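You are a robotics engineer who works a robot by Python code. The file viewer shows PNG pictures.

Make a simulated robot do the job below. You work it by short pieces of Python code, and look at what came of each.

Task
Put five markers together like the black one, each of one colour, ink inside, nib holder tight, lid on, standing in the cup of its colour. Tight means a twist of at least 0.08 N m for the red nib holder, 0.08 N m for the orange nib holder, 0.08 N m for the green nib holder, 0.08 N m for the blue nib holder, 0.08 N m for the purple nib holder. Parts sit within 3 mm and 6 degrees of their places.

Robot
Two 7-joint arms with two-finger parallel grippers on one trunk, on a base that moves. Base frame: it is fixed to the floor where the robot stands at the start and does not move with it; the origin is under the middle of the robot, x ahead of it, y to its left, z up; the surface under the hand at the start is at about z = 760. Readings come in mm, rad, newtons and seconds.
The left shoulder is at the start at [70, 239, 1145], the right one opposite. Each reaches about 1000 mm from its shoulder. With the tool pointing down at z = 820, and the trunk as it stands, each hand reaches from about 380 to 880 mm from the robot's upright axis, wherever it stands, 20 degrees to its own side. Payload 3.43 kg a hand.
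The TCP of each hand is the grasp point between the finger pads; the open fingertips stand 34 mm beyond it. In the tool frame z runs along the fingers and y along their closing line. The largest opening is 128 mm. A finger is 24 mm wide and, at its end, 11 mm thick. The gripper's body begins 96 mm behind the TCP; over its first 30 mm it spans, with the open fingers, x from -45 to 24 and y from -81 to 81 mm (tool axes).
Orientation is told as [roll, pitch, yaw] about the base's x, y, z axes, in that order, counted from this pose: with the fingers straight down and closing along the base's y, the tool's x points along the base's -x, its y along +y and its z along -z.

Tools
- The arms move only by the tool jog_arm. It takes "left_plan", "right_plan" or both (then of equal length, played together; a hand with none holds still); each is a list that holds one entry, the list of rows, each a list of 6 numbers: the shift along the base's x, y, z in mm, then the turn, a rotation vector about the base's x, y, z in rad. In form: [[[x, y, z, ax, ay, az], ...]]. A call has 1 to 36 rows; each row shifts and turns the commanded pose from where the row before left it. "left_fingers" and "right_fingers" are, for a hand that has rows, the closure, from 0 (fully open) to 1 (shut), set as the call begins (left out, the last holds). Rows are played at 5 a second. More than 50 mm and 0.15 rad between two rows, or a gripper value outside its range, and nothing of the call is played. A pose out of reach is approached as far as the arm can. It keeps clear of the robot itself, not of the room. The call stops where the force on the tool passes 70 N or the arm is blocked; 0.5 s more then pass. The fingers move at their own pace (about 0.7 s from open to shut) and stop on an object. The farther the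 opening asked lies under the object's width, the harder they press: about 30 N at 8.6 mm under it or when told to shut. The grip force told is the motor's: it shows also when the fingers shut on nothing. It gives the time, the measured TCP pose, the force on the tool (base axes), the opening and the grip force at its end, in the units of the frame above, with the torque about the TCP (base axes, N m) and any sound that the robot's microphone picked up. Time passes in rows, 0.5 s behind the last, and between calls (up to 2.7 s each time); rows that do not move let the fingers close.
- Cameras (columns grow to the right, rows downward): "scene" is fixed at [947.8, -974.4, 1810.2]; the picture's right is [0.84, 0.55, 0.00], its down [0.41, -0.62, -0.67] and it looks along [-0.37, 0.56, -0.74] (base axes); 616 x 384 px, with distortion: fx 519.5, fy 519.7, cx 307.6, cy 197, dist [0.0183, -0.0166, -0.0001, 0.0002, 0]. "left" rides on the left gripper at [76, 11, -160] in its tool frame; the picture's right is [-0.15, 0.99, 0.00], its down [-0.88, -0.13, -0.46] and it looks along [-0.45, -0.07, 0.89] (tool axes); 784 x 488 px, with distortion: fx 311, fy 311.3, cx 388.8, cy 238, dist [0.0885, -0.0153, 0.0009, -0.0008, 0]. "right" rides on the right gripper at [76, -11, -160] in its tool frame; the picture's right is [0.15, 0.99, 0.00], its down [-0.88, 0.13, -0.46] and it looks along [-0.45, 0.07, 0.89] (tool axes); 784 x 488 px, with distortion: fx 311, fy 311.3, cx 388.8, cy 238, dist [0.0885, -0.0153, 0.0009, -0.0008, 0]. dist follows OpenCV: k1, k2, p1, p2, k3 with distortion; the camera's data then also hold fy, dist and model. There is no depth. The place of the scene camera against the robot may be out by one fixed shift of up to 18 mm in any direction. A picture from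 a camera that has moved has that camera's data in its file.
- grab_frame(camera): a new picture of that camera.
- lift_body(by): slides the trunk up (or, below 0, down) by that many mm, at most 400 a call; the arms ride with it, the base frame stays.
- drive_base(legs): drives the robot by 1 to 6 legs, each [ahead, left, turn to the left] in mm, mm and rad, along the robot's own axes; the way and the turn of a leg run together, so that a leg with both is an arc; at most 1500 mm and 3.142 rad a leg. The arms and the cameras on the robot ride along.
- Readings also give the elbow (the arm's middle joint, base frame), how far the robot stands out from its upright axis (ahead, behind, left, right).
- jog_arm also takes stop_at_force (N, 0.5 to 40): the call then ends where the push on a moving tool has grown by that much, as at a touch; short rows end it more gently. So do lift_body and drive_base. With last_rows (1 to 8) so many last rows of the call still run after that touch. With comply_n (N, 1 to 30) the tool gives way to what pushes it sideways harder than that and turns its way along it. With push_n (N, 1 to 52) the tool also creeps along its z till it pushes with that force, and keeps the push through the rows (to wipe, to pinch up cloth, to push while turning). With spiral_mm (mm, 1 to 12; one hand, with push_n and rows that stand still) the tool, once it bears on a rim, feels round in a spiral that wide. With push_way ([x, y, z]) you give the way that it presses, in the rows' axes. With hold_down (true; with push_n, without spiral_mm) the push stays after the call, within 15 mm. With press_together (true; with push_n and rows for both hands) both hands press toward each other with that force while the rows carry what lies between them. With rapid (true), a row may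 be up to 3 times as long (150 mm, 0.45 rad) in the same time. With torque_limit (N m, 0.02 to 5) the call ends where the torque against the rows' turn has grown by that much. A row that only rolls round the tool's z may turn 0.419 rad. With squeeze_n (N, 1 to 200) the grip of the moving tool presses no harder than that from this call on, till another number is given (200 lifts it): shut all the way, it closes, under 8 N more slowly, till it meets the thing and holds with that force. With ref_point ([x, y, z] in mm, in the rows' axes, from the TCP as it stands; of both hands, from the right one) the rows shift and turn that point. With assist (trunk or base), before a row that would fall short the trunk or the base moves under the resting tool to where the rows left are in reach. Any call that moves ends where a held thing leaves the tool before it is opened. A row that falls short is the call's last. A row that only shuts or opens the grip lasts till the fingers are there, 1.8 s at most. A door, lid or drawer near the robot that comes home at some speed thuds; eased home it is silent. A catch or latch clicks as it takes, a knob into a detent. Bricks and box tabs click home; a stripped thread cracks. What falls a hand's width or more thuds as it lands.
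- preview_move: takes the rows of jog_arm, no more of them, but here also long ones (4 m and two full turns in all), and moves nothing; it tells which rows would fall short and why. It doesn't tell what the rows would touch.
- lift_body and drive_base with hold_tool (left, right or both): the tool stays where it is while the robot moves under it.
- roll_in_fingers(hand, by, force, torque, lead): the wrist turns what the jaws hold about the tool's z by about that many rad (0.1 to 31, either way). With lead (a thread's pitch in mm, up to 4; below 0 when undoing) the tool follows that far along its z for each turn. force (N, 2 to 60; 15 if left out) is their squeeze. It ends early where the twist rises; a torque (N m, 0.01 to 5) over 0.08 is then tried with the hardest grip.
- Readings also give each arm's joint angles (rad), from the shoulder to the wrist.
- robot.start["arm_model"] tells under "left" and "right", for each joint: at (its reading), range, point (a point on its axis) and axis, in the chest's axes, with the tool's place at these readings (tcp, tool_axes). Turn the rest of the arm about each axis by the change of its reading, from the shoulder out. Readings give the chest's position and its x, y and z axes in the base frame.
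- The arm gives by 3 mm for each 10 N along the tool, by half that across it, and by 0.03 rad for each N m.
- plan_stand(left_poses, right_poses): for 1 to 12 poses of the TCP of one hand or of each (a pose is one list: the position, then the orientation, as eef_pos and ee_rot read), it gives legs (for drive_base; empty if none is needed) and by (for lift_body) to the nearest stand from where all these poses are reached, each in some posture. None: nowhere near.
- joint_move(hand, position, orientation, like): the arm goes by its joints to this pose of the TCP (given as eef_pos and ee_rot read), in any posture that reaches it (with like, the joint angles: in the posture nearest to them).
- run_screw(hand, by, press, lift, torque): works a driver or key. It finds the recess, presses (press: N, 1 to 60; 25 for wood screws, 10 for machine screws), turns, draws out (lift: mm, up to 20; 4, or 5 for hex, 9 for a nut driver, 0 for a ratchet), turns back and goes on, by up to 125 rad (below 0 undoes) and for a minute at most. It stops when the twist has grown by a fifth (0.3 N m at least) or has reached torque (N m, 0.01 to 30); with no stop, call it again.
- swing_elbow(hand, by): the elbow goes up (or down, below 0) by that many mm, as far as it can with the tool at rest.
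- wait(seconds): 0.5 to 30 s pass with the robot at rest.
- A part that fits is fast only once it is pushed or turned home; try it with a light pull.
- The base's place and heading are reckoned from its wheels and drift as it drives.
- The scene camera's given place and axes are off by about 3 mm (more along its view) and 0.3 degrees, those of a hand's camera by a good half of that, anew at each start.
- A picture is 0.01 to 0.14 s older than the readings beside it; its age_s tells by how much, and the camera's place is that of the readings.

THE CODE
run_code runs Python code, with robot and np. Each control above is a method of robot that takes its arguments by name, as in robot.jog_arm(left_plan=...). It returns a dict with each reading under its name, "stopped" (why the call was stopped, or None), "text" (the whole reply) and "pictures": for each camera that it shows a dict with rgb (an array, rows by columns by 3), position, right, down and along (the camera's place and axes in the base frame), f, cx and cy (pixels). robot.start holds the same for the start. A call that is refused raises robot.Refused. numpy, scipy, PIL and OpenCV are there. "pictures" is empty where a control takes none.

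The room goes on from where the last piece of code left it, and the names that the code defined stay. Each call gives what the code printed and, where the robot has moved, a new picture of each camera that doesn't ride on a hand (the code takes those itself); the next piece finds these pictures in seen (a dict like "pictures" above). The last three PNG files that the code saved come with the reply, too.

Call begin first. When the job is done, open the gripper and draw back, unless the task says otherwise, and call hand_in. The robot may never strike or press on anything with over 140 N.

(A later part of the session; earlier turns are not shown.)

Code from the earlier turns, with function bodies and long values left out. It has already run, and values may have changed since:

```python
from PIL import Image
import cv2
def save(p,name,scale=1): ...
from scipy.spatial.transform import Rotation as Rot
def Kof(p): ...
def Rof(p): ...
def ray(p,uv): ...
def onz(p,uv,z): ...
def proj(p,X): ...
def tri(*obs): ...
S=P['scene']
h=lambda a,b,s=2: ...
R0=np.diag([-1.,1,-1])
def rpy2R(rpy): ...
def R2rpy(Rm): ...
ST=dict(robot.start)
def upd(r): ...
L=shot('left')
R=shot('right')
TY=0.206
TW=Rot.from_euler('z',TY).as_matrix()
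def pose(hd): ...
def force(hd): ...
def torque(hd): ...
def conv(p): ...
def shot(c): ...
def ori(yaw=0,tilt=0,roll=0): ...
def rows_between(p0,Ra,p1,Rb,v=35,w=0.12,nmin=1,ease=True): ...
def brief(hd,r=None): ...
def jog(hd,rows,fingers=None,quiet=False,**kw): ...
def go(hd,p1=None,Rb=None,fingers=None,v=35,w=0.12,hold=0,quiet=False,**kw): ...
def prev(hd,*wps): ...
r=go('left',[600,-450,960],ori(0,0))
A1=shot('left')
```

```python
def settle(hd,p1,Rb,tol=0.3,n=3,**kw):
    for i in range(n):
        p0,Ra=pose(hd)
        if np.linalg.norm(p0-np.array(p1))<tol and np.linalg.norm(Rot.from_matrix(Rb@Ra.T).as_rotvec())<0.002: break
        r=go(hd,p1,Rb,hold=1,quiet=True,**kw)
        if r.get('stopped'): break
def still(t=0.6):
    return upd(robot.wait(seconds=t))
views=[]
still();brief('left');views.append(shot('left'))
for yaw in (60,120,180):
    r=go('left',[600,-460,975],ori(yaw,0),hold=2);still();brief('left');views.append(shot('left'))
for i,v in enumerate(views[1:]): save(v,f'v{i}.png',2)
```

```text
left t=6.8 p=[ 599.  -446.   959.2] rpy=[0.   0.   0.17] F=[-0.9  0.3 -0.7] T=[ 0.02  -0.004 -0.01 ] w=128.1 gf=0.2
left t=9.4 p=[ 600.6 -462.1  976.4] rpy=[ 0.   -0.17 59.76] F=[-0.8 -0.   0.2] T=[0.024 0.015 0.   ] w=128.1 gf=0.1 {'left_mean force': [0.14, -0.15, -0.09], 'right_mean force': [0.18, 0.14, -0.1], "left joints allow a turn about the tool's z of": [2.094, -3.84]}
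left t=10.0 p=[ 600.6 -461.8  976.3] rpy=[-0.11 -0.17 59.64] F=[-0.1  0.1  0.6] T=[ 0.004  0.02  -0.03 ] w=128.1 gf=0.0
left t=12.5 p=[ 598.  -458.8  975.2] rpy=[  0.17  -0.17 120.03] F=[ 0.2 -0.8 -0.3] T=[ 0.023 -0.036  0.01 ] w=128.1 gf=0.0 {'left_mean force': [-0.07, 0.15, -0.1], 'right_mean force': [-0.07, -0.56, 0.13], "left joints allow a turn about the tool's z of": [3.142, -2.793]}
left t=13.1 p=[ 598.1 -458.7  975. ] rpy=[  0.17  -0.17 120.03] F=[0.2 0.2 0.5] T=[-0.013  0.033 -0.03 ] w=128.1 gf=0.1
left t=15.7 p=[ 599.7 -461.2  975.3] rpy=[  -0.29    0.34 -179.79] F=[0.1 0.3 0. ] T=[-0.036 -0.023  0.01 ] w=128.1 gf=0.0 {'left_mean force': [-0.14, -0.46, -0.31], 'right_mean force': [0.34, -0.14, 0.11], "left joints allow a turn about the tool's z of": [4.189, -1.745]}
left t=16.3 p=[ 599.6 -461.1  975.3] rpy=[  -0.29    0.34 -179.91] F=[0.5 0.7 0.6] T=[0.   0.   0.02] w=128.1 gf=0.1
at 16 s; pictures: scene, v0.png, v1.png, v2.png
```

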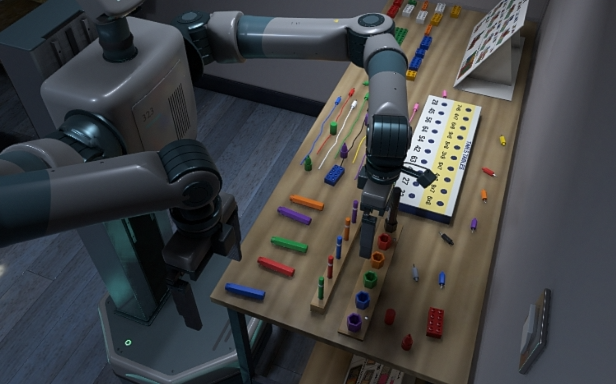

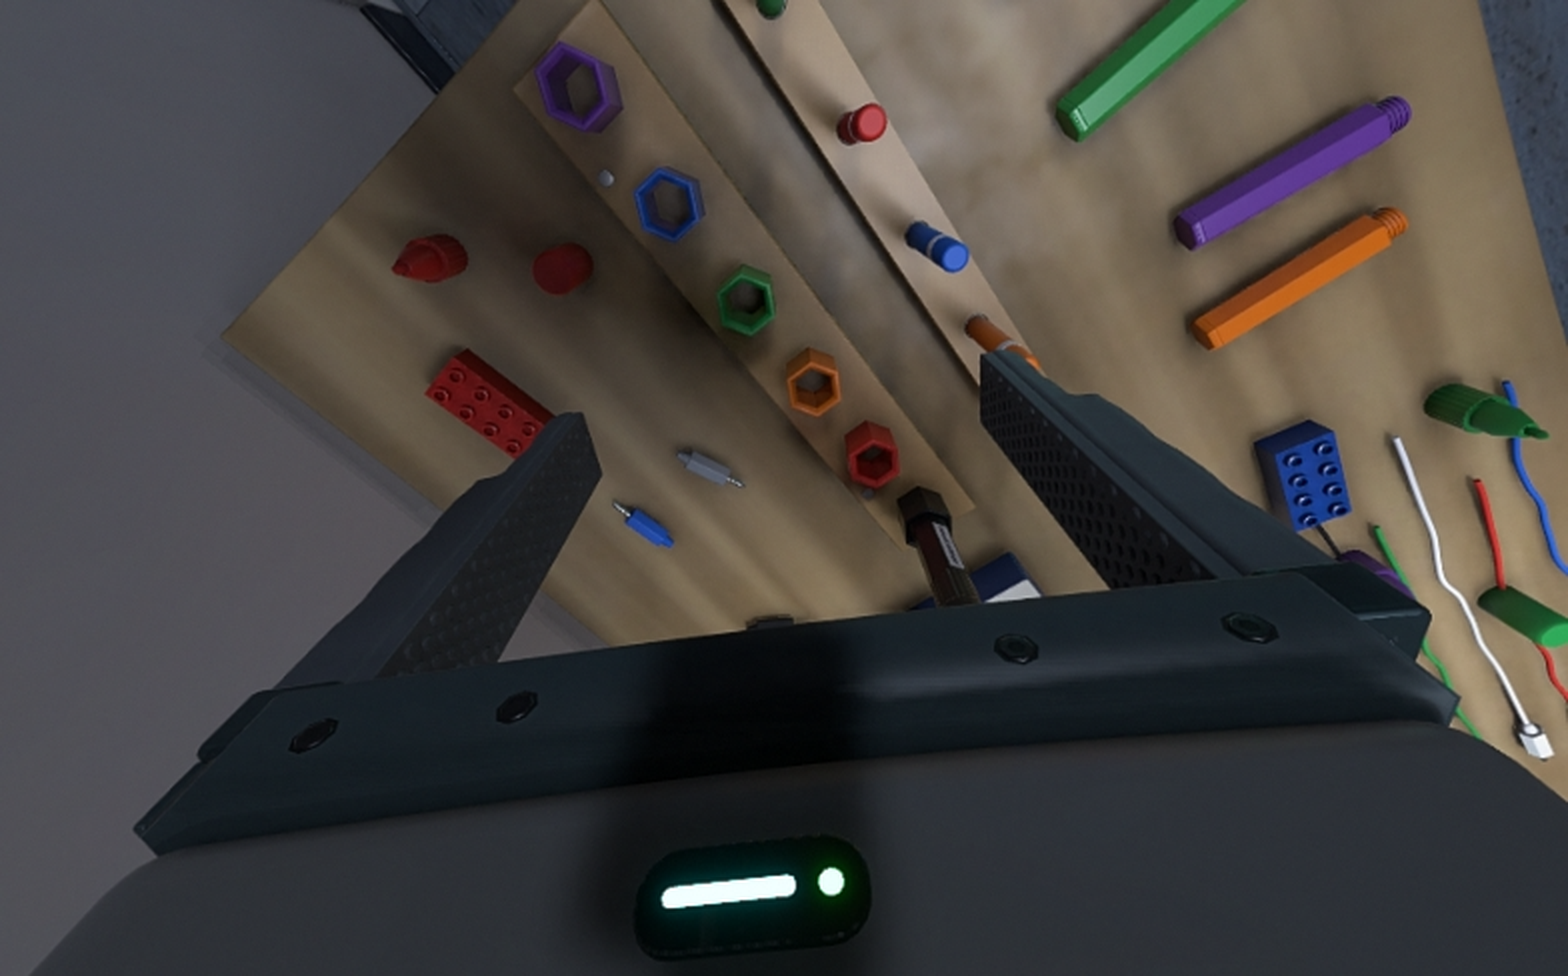

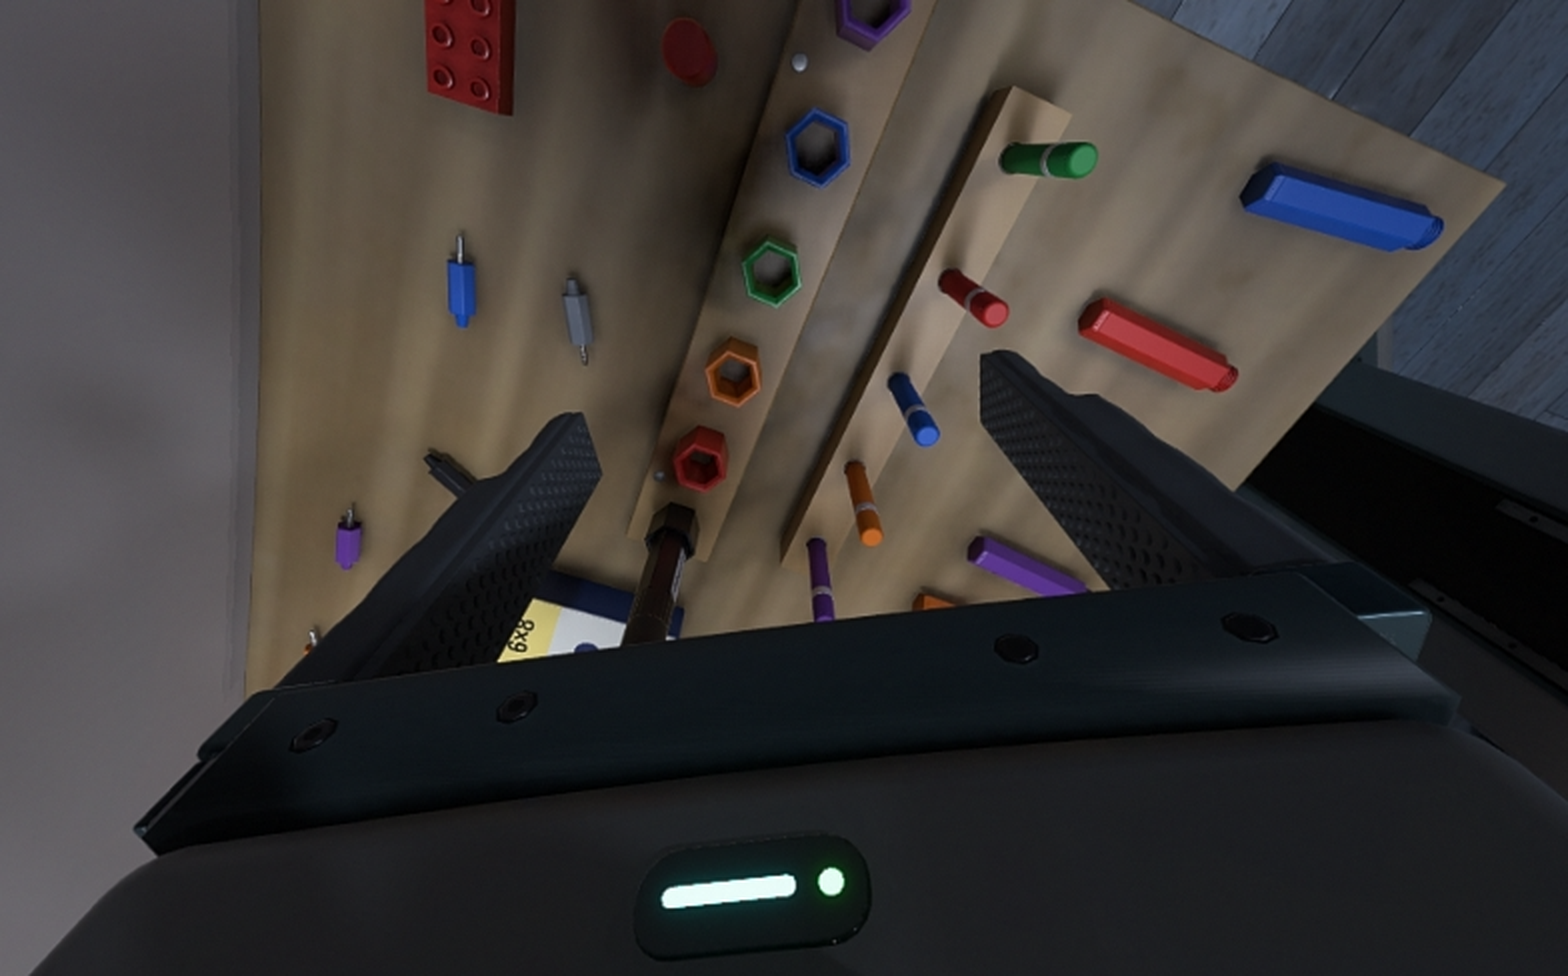

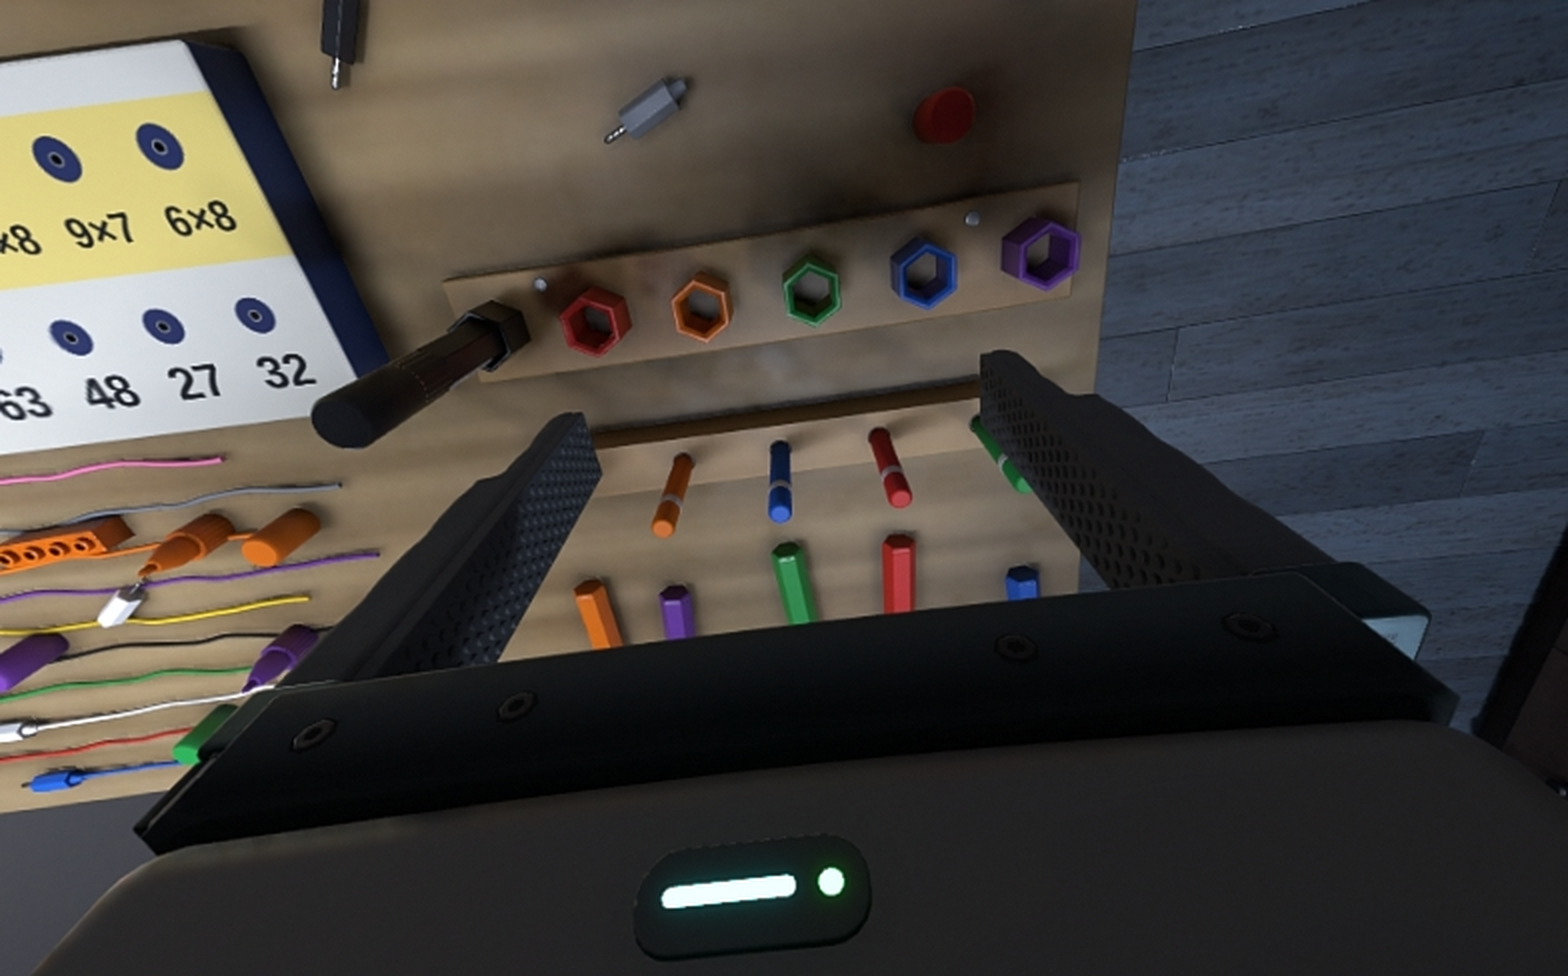

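```python
def still(t=0.6):
    return upd(robot.wait(seconds=t))
go('left',[600,-300,1020],ori(180,0),quiet=True)
cal=[]
plan=[([600,-70,900],ori(180,0)),([600,-70,880],ori(135,0)),([600,-50,880],ori(90,0)),([600,-70,880],ori(45,0)),([610,-70,880],ori(0,0)),([600,-70,880],ori(-45,0)),
      ([580,-70,890],ori(0,25)),([620,-70,890],ori(0,-25)),([600,-70,890],ori(0,0,20)),([600,-70,890],ori(0,0,-20))]
go('left',[600,-70,1020],ori(180,0),quiet=True)
for p,Rm in plan:
    t=prev('left',(p,Rm))
    if 'every row' not in t: print('skip',p,t); continue
    go('left',p,Rm,hold=2,quiet=True);still(1.0);brief('left');cal.append(shot('left'))
def sheet(ps,name,cols=2,scale=1):
    ims=[p['rgb'] if isinstance(p,dict) else p for p in ps]
    while len(ims)%cols: ims.append(np.zeros_like(ims[0]))
    im=np.vstack([np.hstack(ims[i:i+cols]) for i in range(0,len(ims),cols)])
    im=Image.fromarray(im)
    if scale!=1: im=im.resize((int(im.width*scale),int(im.height*scale)),Image.LANCZOS)
    im.save(name)
sheet(cal,'cal.png',3,0.7)
```

```text
left t=22.8 p=[599.7 -70.6 899.9] rpy=[  -0.11   -0.11 -179.91] F=[0.3 0.1 0.2] T=[ 0.01  -0.002 -0.02 ] w=128.1 gf=0.0
left t=26.4 p=[598.8 -69.2 882.2] rpy=[  0.46  -0.4  135.22] F=[-0.3  0.2  0.3] T=[0.014 0.018 0.01 ] w=128.1 gf=0.1
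left t=29.5 p=[600.9 -48.5 879.7] rpy=[-0.06  0.4  89.95] F=[ 0.9 -0.6  0.2] T=[ 0.006 -0.022 -0.01 ] w=128.1 gf=0.0
left t=32.7 p=[600.6 -71.4 880.6] rpy=[-0.34  0.34 45.15] F=[-0.4  0.3  0.6] T=[0.016 0.027 0.02 ] w=128.1 gf=0.0
left t=35.8 p=[610.8 -69.5 879.4] rpy=[ 0.   -0.23 -0.29] F=[ 0.2 -0.   0.7] T=[-0.031 -0.004 -0.01 ] w=128.1 gf=0.0
skip [600, -70, 880] left hand would fall short: row 1 (row 1: joint 7 at its end (1 is at the shoulder); short by 2.0 mm and 0.192 rad; another posture of the arm reaches the last pose; with assist the robot looks for a place from which the rows are in reach)
left t=38.3 p=[580.2 -70.1 889.7] rpy=[  0.34 -24.87  -0.17] F=[-0.1  0.  -0.3] T=[-0.008  0.012  0.02 ] w=128.1 gf=0.1
left t=41.7 p=[618.8 -70.8 889.7] rpy=[ 0.06 24.75  0.34] F=[0.2 0.2 0.6] T=[-0.027  0.016 -0.03 ] w=128.1 gf=0.1
left t=44.4 p=[599.5 -69.5 891.7] rpy=[19.71  0.4  -0.29] F=[-0.3  0.1 -0.1] T=[-0.02   0.004 -0.02 ] w=128.1 gf=0.2
left t=47.2 p=[599.6 -70.  890.1] rpy=[-19.6    0.06   0.29] F=[0.1 0.3 0.1] T=[0.004 0.02  0.01 ] w=128.1 gf=0.1
at 47 s; pictures: scene, cal.png
```

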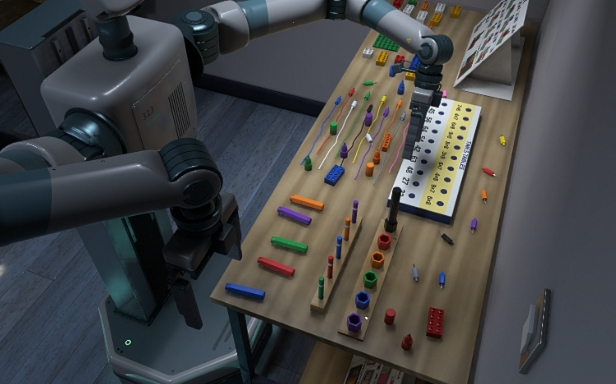

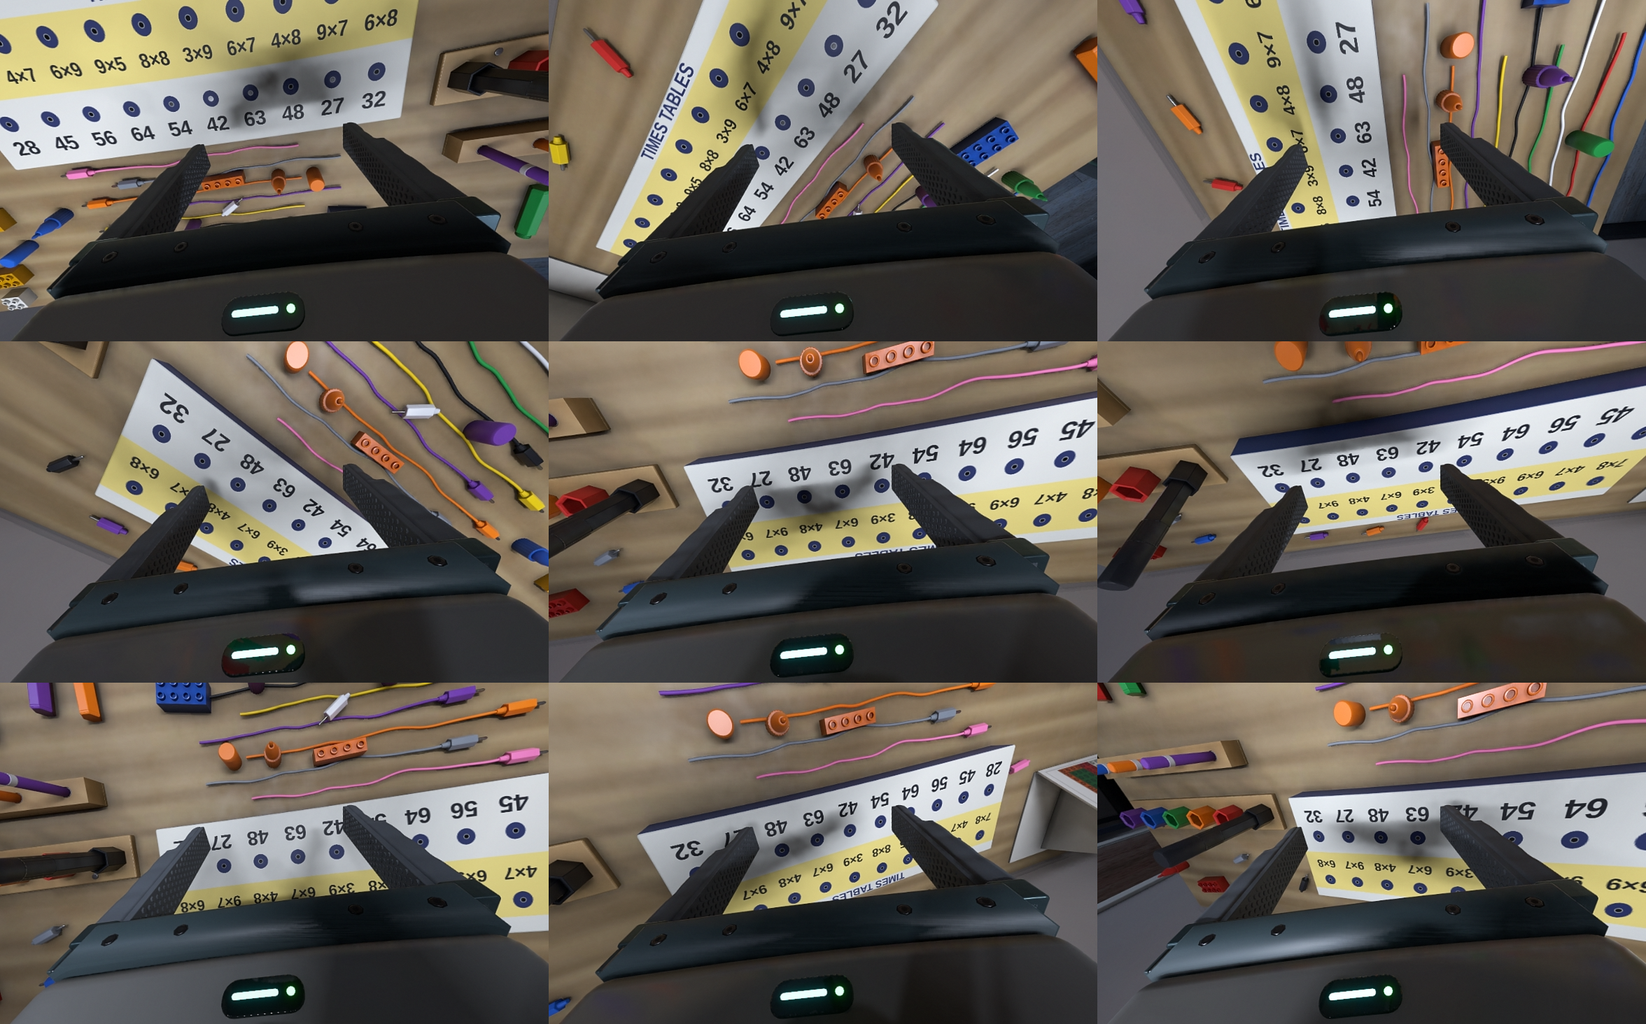

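```python
def rect(p,c,half,res=0.25,z=None,ax=None,interp=cv2.INTER_CUBIC):
    # top view: image up = +x(n), image right = -y(s)
    c=np.array(c,float)
    hx,hy=(half,half) if np.isscalar(half) else half
    a=np.arange(-hx,hx+1e-6,res);b=np.arange(-hy,hy+1e-6,res)
    U,V=(np.array([0,-1.,0]),np.array([-1.,0,0])) if ax is None else ax
    G=c+a[None,:,None]*U+b[:,None,None]*V
    uv=proj(p,G.reshape(-1,3)).reshape(len(b),len(a),2).astype(np.float32)
    return cv2.remap(p['rgb'],uv[...,0],uv[...,1],interp),G
s=0.7
def sh(i,x,y): return ((x+.5)/s-.5-784*(i%3),(y+.5)/s-.5-488*(i//3))
X48,e=tri((cal[0],sh(0,290,86)),(cal[4],sh(4,804,497)),(cal[2],sh(2,1328,93)));print(X48,e)
X32,e=tri((cal[0],sh(0,377,71)),(cal[3],sh(3,161,433)));print(X32,e)
X68,e=tri((cal[3],sh(3,134,487)),(cal[8],sh(8,1322,880)));print(X68,e)
ds=(X48-X32)/2;dn=X68-X32
zb=X48[2]
grid=[np.r_[(X32+ds*i+dn*j)[:2],zb] for j in range(2) for i in range(10)]
im,_=rect(cal[0],np.mean(grid,0),(220,90),0.4);Image.fromarray(im).save('a.png')
```

```text
[637.435 -95.792 797.328] [0.17, 0.67, 0.62]
[ 636.599 -190.48   794.401] [0.96, 0.96]
[ 690.79  -180.13   825.503] [0.67, 0.67]
at 47 s; pictures: a.png
```

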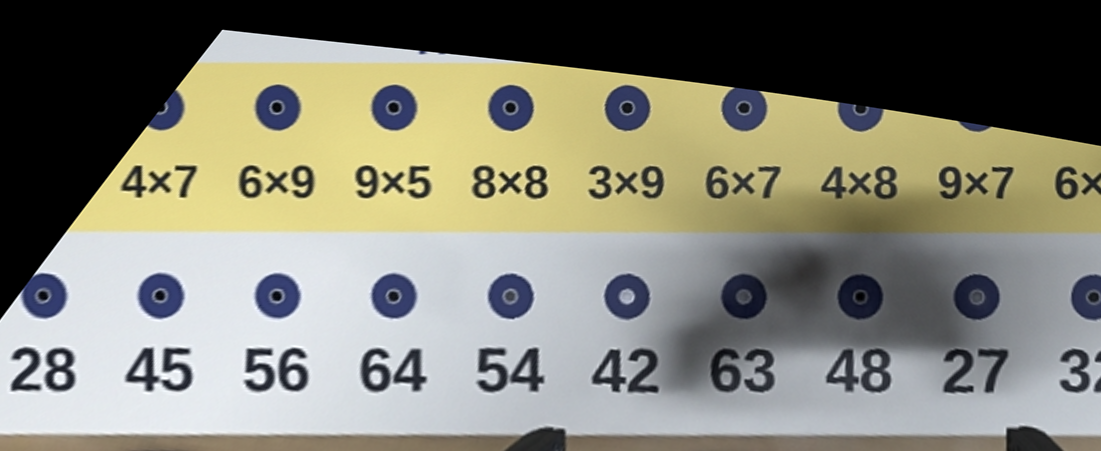

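```python
from scipy.optimize import least_squares
from scipy.ndimage import map_coordinates, gaussian_filter1d
def sample(p,X,order=3):
    sh_=X.shape[:-1];uv=proj(p,X.reshape(-1,3))
    if 'f32' not in p: p['f32']=p['rgb'].astype(np.float32)
    out=np.stack([map_coordinates(p['f32'][...,k],[uv[:,1],uv[:,0]],order=1,mode='constant',cval=np.nan) for k in range(3)],-1)
    return out.reshape(*sh_,3)
def dotfit(p,c,r0=9.0):
    c=np.array(c,float)
    for it,win in enumerate((4.5,2.5,2.0)):
        th=np.linspace(0,2*np.pi,48,endpoint=False);rr=np.arange(r0-win,r0+win,0.1)
        D=np.stack([np.cos(th),np.sin(th),0*th],1)
        I=sample(p,c+D[:,None]*rr[None,:,None])
        if np.isnan(I).any(): return None
        g=gaussian_filter1d(I[...,0]+I[...,1],3,axis=1,order=1,mode='nearest')
        k=g.argmax(1);pk=g.max(1)
        re=[]
        for i in range(len(th)):
            w=np.clip(g[i]-0.4*pk[i],0,None)*(np.abs(np.arange(len(rr))-k[i])<15);re.append((w*rr).sum()/max(w.sum(),1e-9))
        re=np.array(re)
        A=np.c_[D[:,:2],np.ones(len(th))];sol=np.linalg.lstsq(A,re,rcond=None)[0]
        res=re-A@sol;c[:2]+=sol[:2]
    if res.std()>0.25 or abs(sol[2]-r0)>1 or pk.min()<0.8: return None
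    return c,sol[2],res.std()
grid=[np.array([637.4+75.6*j,-189.2+46.7*i,797.]) for j in range(2) for i in range(10)]
obs=[]
for vi,p in enumerate(cal+views):
    n=0
    for gi,g in enumerate(grid):
        o=dotfit(p,g)
        if o is not None: obs.append((vi,gi,proj(p,o[0])[0],o[0]-g));n+=1
    print(vi,n,np.mean([o[3] for o in obs if o[0]==vi],0) if n else '')
allv=cal+views
def corr(p,x):
    # camera correction x = (dt in camera axes, drot in camera axes)
    q=dict(p);Rc=Rof(p).T
    U,_,Vt=np.linalg.svd(Rc);Rc=U@Vt
    q['position']=p['position']+Rc@x[:3]
    Rn=Rc@Rot.from_rotvec(x[3:6]).as_matrix()
    q['right'],q['down'],q['along']=Rn.T
    return q
def gridpts(y):
    Rg=Rot.from_rotvec(y[3:6]).as_matrix()
    return np.array([y[:3]+Rg@np.array([y[6]*j,y[7]*i,0]) for j in range(2) for i in range(10)])
def resid(x):
    G=gridpts(x[6:]);cs=[corr(p,x[:6]) for p in allv]
    return np.concatenate([proj(cs[vi],G[gi])[0]-uv for vi,gi,uv,_ in obs])
x0=np.r_[np.zeros(6),637.4,-189.2,797,0,0,0,75.6,46.7]
print('before',resid(x0).std())
sol=least_squares(resid,x0,x_scale=np.r_[1,1,1,.003,.003,.003,1,1,1,.003,.003,.003,1,.1]);print(sol.x,np.degrees(sol.x[3:6]),np.degrees(sol.x[9:12]),sol.fun.std())
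rs=sol.fun.reshape(-1,2)
for vi in range(len(allv)):
    m=[k for k,o in enumerate(obs) if o[0]==vi]
    if m: print(vi,rs[m].mean(0),rs[m].std(0))
p=cal[4];print('offset in tool axes',p['Rt'].T@Rof(p).T@sol.x[:3])
for p in allv: print(p['Rt'].T@(p['position']-p['tcp']))
```

```text
0 12 [-0.268 -0.502  0.   ]
1 10 [-0.326 -1.337  0.   ]
2 9 [-0.267  0.292  0.   ]
3 8 [-1.472  0.715  0.   ]
4 13 [0.269 0.694 0.   ]
5 15 [-0.838  0.277  0.   ]
6 7 [-0.04   2.561  0.   ]
7 12 [1.443 1.212 0.   ]
8 10 [-0.184  1.126  0.   ]
9 5 [-0.158  0.667  0.   ]
10 0 
11 0 
12 5 [-1.953 -3.235  0.   ]
before 1.1376293792917507
[   0.013    1.338   -0.678    0.004   -0.004    0.004  636.991 -189.819  796.763   -0.       0.005   -0.006   76.196   46.929] [ 0.235 -0.224  0.234] [-0.023  0.298 -0.318] 0.5634389265054079
0 [ 0.388 -0.678] [0.252 0.244]
1 [-0.296  0.635] [0.105 0.188]
2 [ 0.433 -0.254] [0.14 0.11]
3 [-0.563  0.738] [0.178 0.109]
4 [ 0.338 -0.172] [0.169 0.16 ]
5 [0.365 0.518] [0.1  0.08]
6 [-1.417  0.568] [0.379 0.254]
7 [ 0.009 -0.61 ] [0.216 0.306]
8 [ 0.105 -0.118] [0.528 0.324]
9 [-0.463 -0.902] [0.091 0.243]
12 [-0.127  0.368] [0.204 0.078]
offset in tool axes [-0.872 -0.116 -1.215]
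[  72.825    9.974 -161.666]
[  75.686   12.359 -160.14 ]
[  77.572   12.89  -160.774]
[  78.079   12.695 -159.413]
[  78.765   10.975 -160.916]
[  76.795   10.214 -161.624]
[  77.913   11.611 -159.964]
[  76.489   10.509 -159.892]
[  76.463   10.712 -158.92 ]
[  76.356   11.595 -160.6  ]
[  76.704   12.802 -161.057]
[  76.003   12.05  -160.993]
[  75.06    10.819 -160.509]
at 47 s; pictures: none, as the robot has not moved
```

```python
Mc=[p['Rt'].T@Rof(p).T for p in allv]
Mm=Rot.from_matrix(Mc).mean().as_matrix()
for p,M in zip(allv,Mc):
    rv=Rot.from_matrix(M@Mm.T).as_rotvec()
    off=p['Rt'].T@(p['position']-p['tcp'])
    print(np.degrees(rv).round(2),(off-[76,11,-160]).round(2),(off-Rot.from_rotvec(rv).apply([76,11,-160])).round(2),p['age_s'])
def fromtcp(p):
    q=dict(p);q['position']=p['tcp']+p['Rt']@np.array([76,11,-160.]);q['right'],q['down'],q['along']=(p['Rt']@Mm).T;return q
allv0=allv
allv=[fromtcp(p) for p in allv0]
s2=least_squares(resid,x0,x_scale=np.r_[1,1,1,.003,.003,.003,1,1,1,.003,.003,.003,1,.1]);print(s2.x,s2.fun.std())
allv=allv0
for i in range(3):
    still(0.6);brief('left');q=shot('left');print(q['position'],q['along']*100)
```

```text
[-0.03  0.06  0.09] [-3.17 -1.03 -1.67] [-2.98 -1.06 -1.58] 0.047
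[ 0.05  0.17 -0.01] [-0.31  1.36 -0.14] [0.15 1.22 0.07] 0.027
[-0.   -0.    0.05] [ 1.57  1.89 -0.77] [ 1.58  1.82 -0.77] 0.038
[-0.1  -0.09  0.05] [2.08 1.69 0.59] [1.83 1.91 0.48] 0.05
[ 0.04 -0.09 -0.02] [ 2.76 -0.03 -0.92] [ 2.52 -0.11 -1.04] 0.028
[ 0.09  0.11 -0.05] [ 0.79 -0.79 -1.62] [ 1.09 -0.95 -1.49] 0.037
[-0.02  0.13  0.04] [1.91 0.61 0.04] [2.29 0.6  0.21] 0.033
[ 0.04 -0.15 -0.15] [ 0.49 -0.49  0.11] [ 0.05 -0.4  -0.09] 0.043
[ 0.01 -0.02  0.02] [ 0.46 -0.29  1.08] [ 0.41 -0.35  1.05] 0.037
[ 0.06 -0.09  0.03] [ 0.36  0.59 -0.6 ] [ 0.1   0.39 -0.74] 0.021
[-0.11  0.1  -0.18] [ 0.7   1.8  -1.06] [ 0.96  2.34 -0.9 ] 0.049
[ 0.07 -0.04  0.06] [ 0.    1.05 -0.99] [-0.1   0.78 -1.06] 0.028
[-0.1  -0.1   0.06] [-0.94 -0.18 -0.51] [-1.2   0.01 -0.62] 0.023
[  -0.206   -0.593   -0.722   -0.002   -0.004    0.005  638.722 -189.723  795.946   -0.003   -0.005   -0.007   75.669   47.   ] 0.74733947171721
left t=47.8 p=[599.7 -70.  890.1] rpy=[-19.6    0.06   0.23] F=[ 0.7 -0.1  0. ] T=[-0.01   0.002  0.01 ] w=128.1 gf=0.1
[ 523.02   -7.03 1036.3 ] [ 45.224 -35.991 -81.6  ]
left t=48.4 p=[599.7 -70.  890.1] rpy=[-19.6    0.06   0.23] F=[-0.3  0.9  0.1] T=[ 0.015 -0.024 -0.01 ] w=128.1 gf=0.0
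[ 523.02   -7.03 1036.3 ] [ 45.224 -35.991 -81.6  ]
left t=49.0 p=[599.7 -70.  890.1] rpy=[-19.6    0.06   0.23] F=[-0.   0.3  0.8] T=[-0.018  0.014 -0.04 ] w=128.1 gf=0.2
[ 523.02   -7.03 1036.3 ] [ 45.224 -35.991 -81.6  ]
at 49 s; pictures: scene
```

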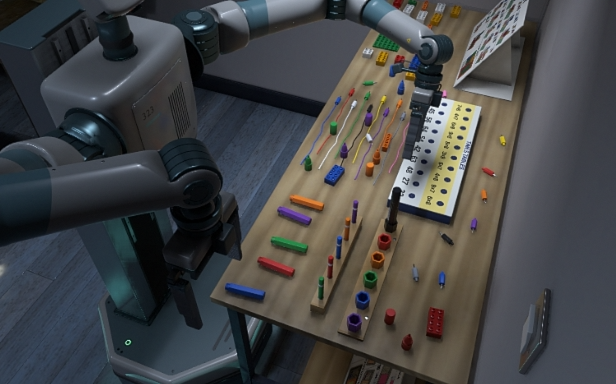

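```python
XC=sol.x[:6].copy()
def crop(p,X,half=40,scale=8,gamma=1.0):
    uv=proj(p,X)[0] if len(X)==3 else np.array(X,float)
    hx,hy=(half,half) if np.isscalar(half) else half
    M=np.array([[1/scale,0,uv[0]-hx],[0,1/scale,uv[1]-hy]])
    im=cv2.warpAffine(p['rgb'],M,(2*hx*scale,2*hy*scale),flags=cv2.INTER_CUBIC|cv2.WARP_INVERSE_MAP)
    if gamma!=1: im=(255*(im/255.)**gamma).astype(np.uint8)
    return im
def side(p,c,half,res=0.15,gamma=1.0,grid=0):
    # picture on the upright plane through c facing the camera
    d=np.array(c,float)-p['position'];d[2]=0;d/=np.linalg.norm(d)
    U=np.cross(d,[0,0,1.]);im,G=rect(p,c,half,res,ax=(U,np.array([0,0,-1.])))
    if gamma!=1: im=(255*(im/255.)**gamma).astype(np.uint8)
    if grid:
        im=np.ascontiguousarray(im)
        zs=G[:,0,2]
        for z in np.arange(np.ceil(zs[-1]/grid)*grid,zs[0],grid):
            y=int(round((zs[0]-z)/res));cv2.line(im,(0,y),(14,y),(255,255,255),1);cv2.putText(im,str(int(z)),(16,y+4),0,0.4,(255,255,0),1)
    return im
go('left',[560,-130,1000],ori(0,0),quiet=True)
for tgt in [([640,-210,880],ori(60,-50)),([600,-230,880],ori(90,-55))]:
    print(prev('left',tgt))
print(prev('left',([580,-200,900],ori(0,0,-55))))
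```

```text
every row is in reach
every row is in reach
every row is in reach
at 51 s; pictures: scene
```

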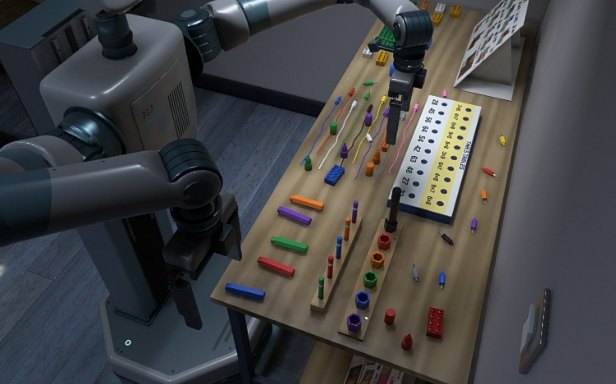

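```python
cv=[corr(p,XC) for p in views];cc=[corr(p,XC) for p in cal]
for n,a,b in [('green cup',h(725,353),h(812,293)),('orange',h(838,335),h(700,311)),('red',h(957,319),h(590,327)),('blue',h(613,368),h(927,278)),('purple',h(502,383),h(1048,257)),('blacktop',h(1241,369),h(341,422)),
   ('ink blue',h(746,146),h(781,512)),('ink red',h(583,171),h(901,496)),('ink or',h(917,114),h(664,526))]:
    print(n,tri((cv[0],a),(cv[3],b)))
ims=[side(p,[611,-295,845],(30,90),0.2,0.6,10) for p in (cc[8],cc[5],cc[6],cc[4],cv[0])]
Image.fromarray(np.hstack(ims)).save('a.png')
```

```text
green cup (array([ 609.354, -477.88 ,  798.402]), [1.02, 1.02])
orange (array([ 608.944, -417.709,  798.187]), [0.7, 0.7])
red (array([ 609.546, -357.918,  800.69 ]), [0.97, 0.97])
blue (array([ 608.009, -537.186,  801.34 ]), [1.0, 1.0])
purple (array([ 608.028, -597.026,  800.622]), [1.02, 1.02])
blacktop (array([ 609.582, -297.095,  916.521]), [1.19, 1.19])
ink blue (array([ 519.422, -447.472,  867.38 ]), [1.3, 1.3])
ink red (array([ 518.831, -507.311,  865.572]), [1.39, 1.39])
ink or (array([ 519.338, -387.339,  866.09 ]), [1.38, 1.38])
at 51 s; pictures: a.png
```

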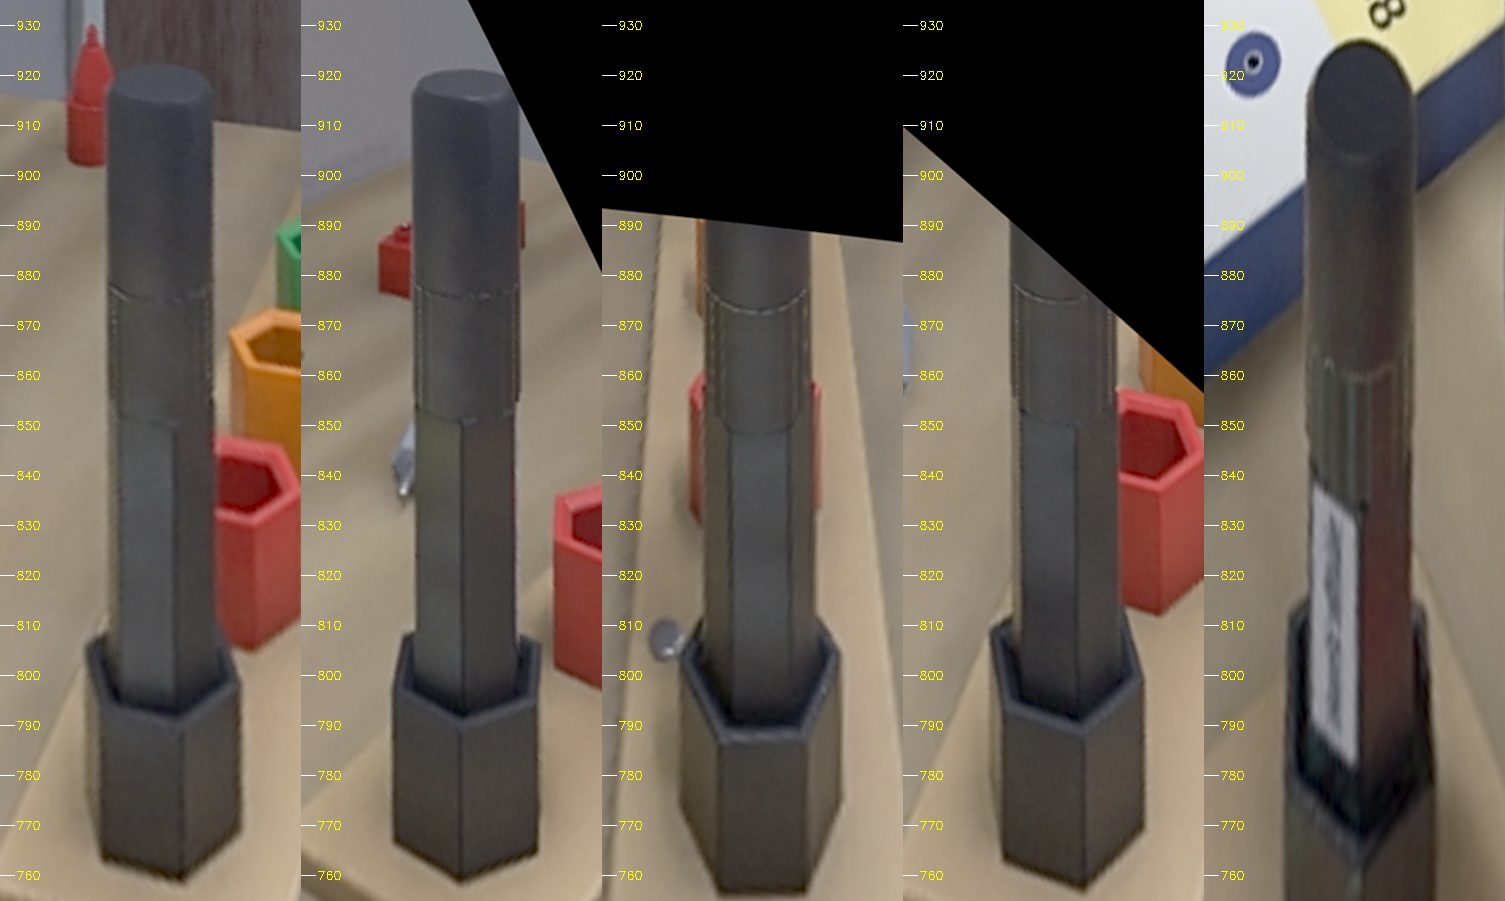

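```python
def look(hd,p,Rm,t=0.8,**kw):
    tx=prev(hd,(p,Rm))
    if 'every row' not in tx: print('UNREACHABLE',p,tx); return None
    go(hd,p,Rm,hold=1,quiet=True,**kw);still(t);brief(hd)
    return corr(shot(hd),XC) if hd=='left' else shot(hd)
B1=look('left',[420,-320,900],ori(0,0))
B2=look('left',[370,-320,860],ori(0,0))
B3=look('left',[370,-470,860],ori(0,0))
B4=look('left',[370,-560,860],ori(0,0))
save(B2,'a.png',2);save(B3,'b.png',2)
ims=[side(p,c,(25,40),0.12,0.8,10) for p,c in ((cc[5],[500,-116,785]),(cc[0],[500,-116,785]),(cc[0],[505,-62,785]),(cc[2],[409,-70,785]))]
Image.fromarray(np.hstack(ims)).save('c.png')
```

```text
left t=54.4 p=[ 419.7 -320.6  897.1] rpy=[-0.29 -0.06 -0.29] F=[-0.5 -0.1  0.1] T=[-0.008  0.012  0.01 ] w=128.1 gf=0.1
left t=56.4 p=[ 371.8 -319.5  859.9] rpy=[0.17 0.06 0.11] F=[-0.4 -0.9 -0.4] T=[-0.01   0.002 -0.02 ] w=128.1 gf=0.0
left t=59.1 p=[ 368.9 -470.   861.7] rpy=[0.17 0.06 0.11] F=[-0.2  0.7  0. ] T=[ 0.049 -0.01  -0.02 ] w=128.1 gf=0.0
left t=61.2 p=[ 370.8 -560.7  858.4] rpy=[-0.11  0.    0.17] F=[-0.3 -0.   0.3] T=[-0.013  0.033  0.05 ] w=128.1 gf=0.1
at 61 s; pictures: scene, a.png, b.png, c.png
```

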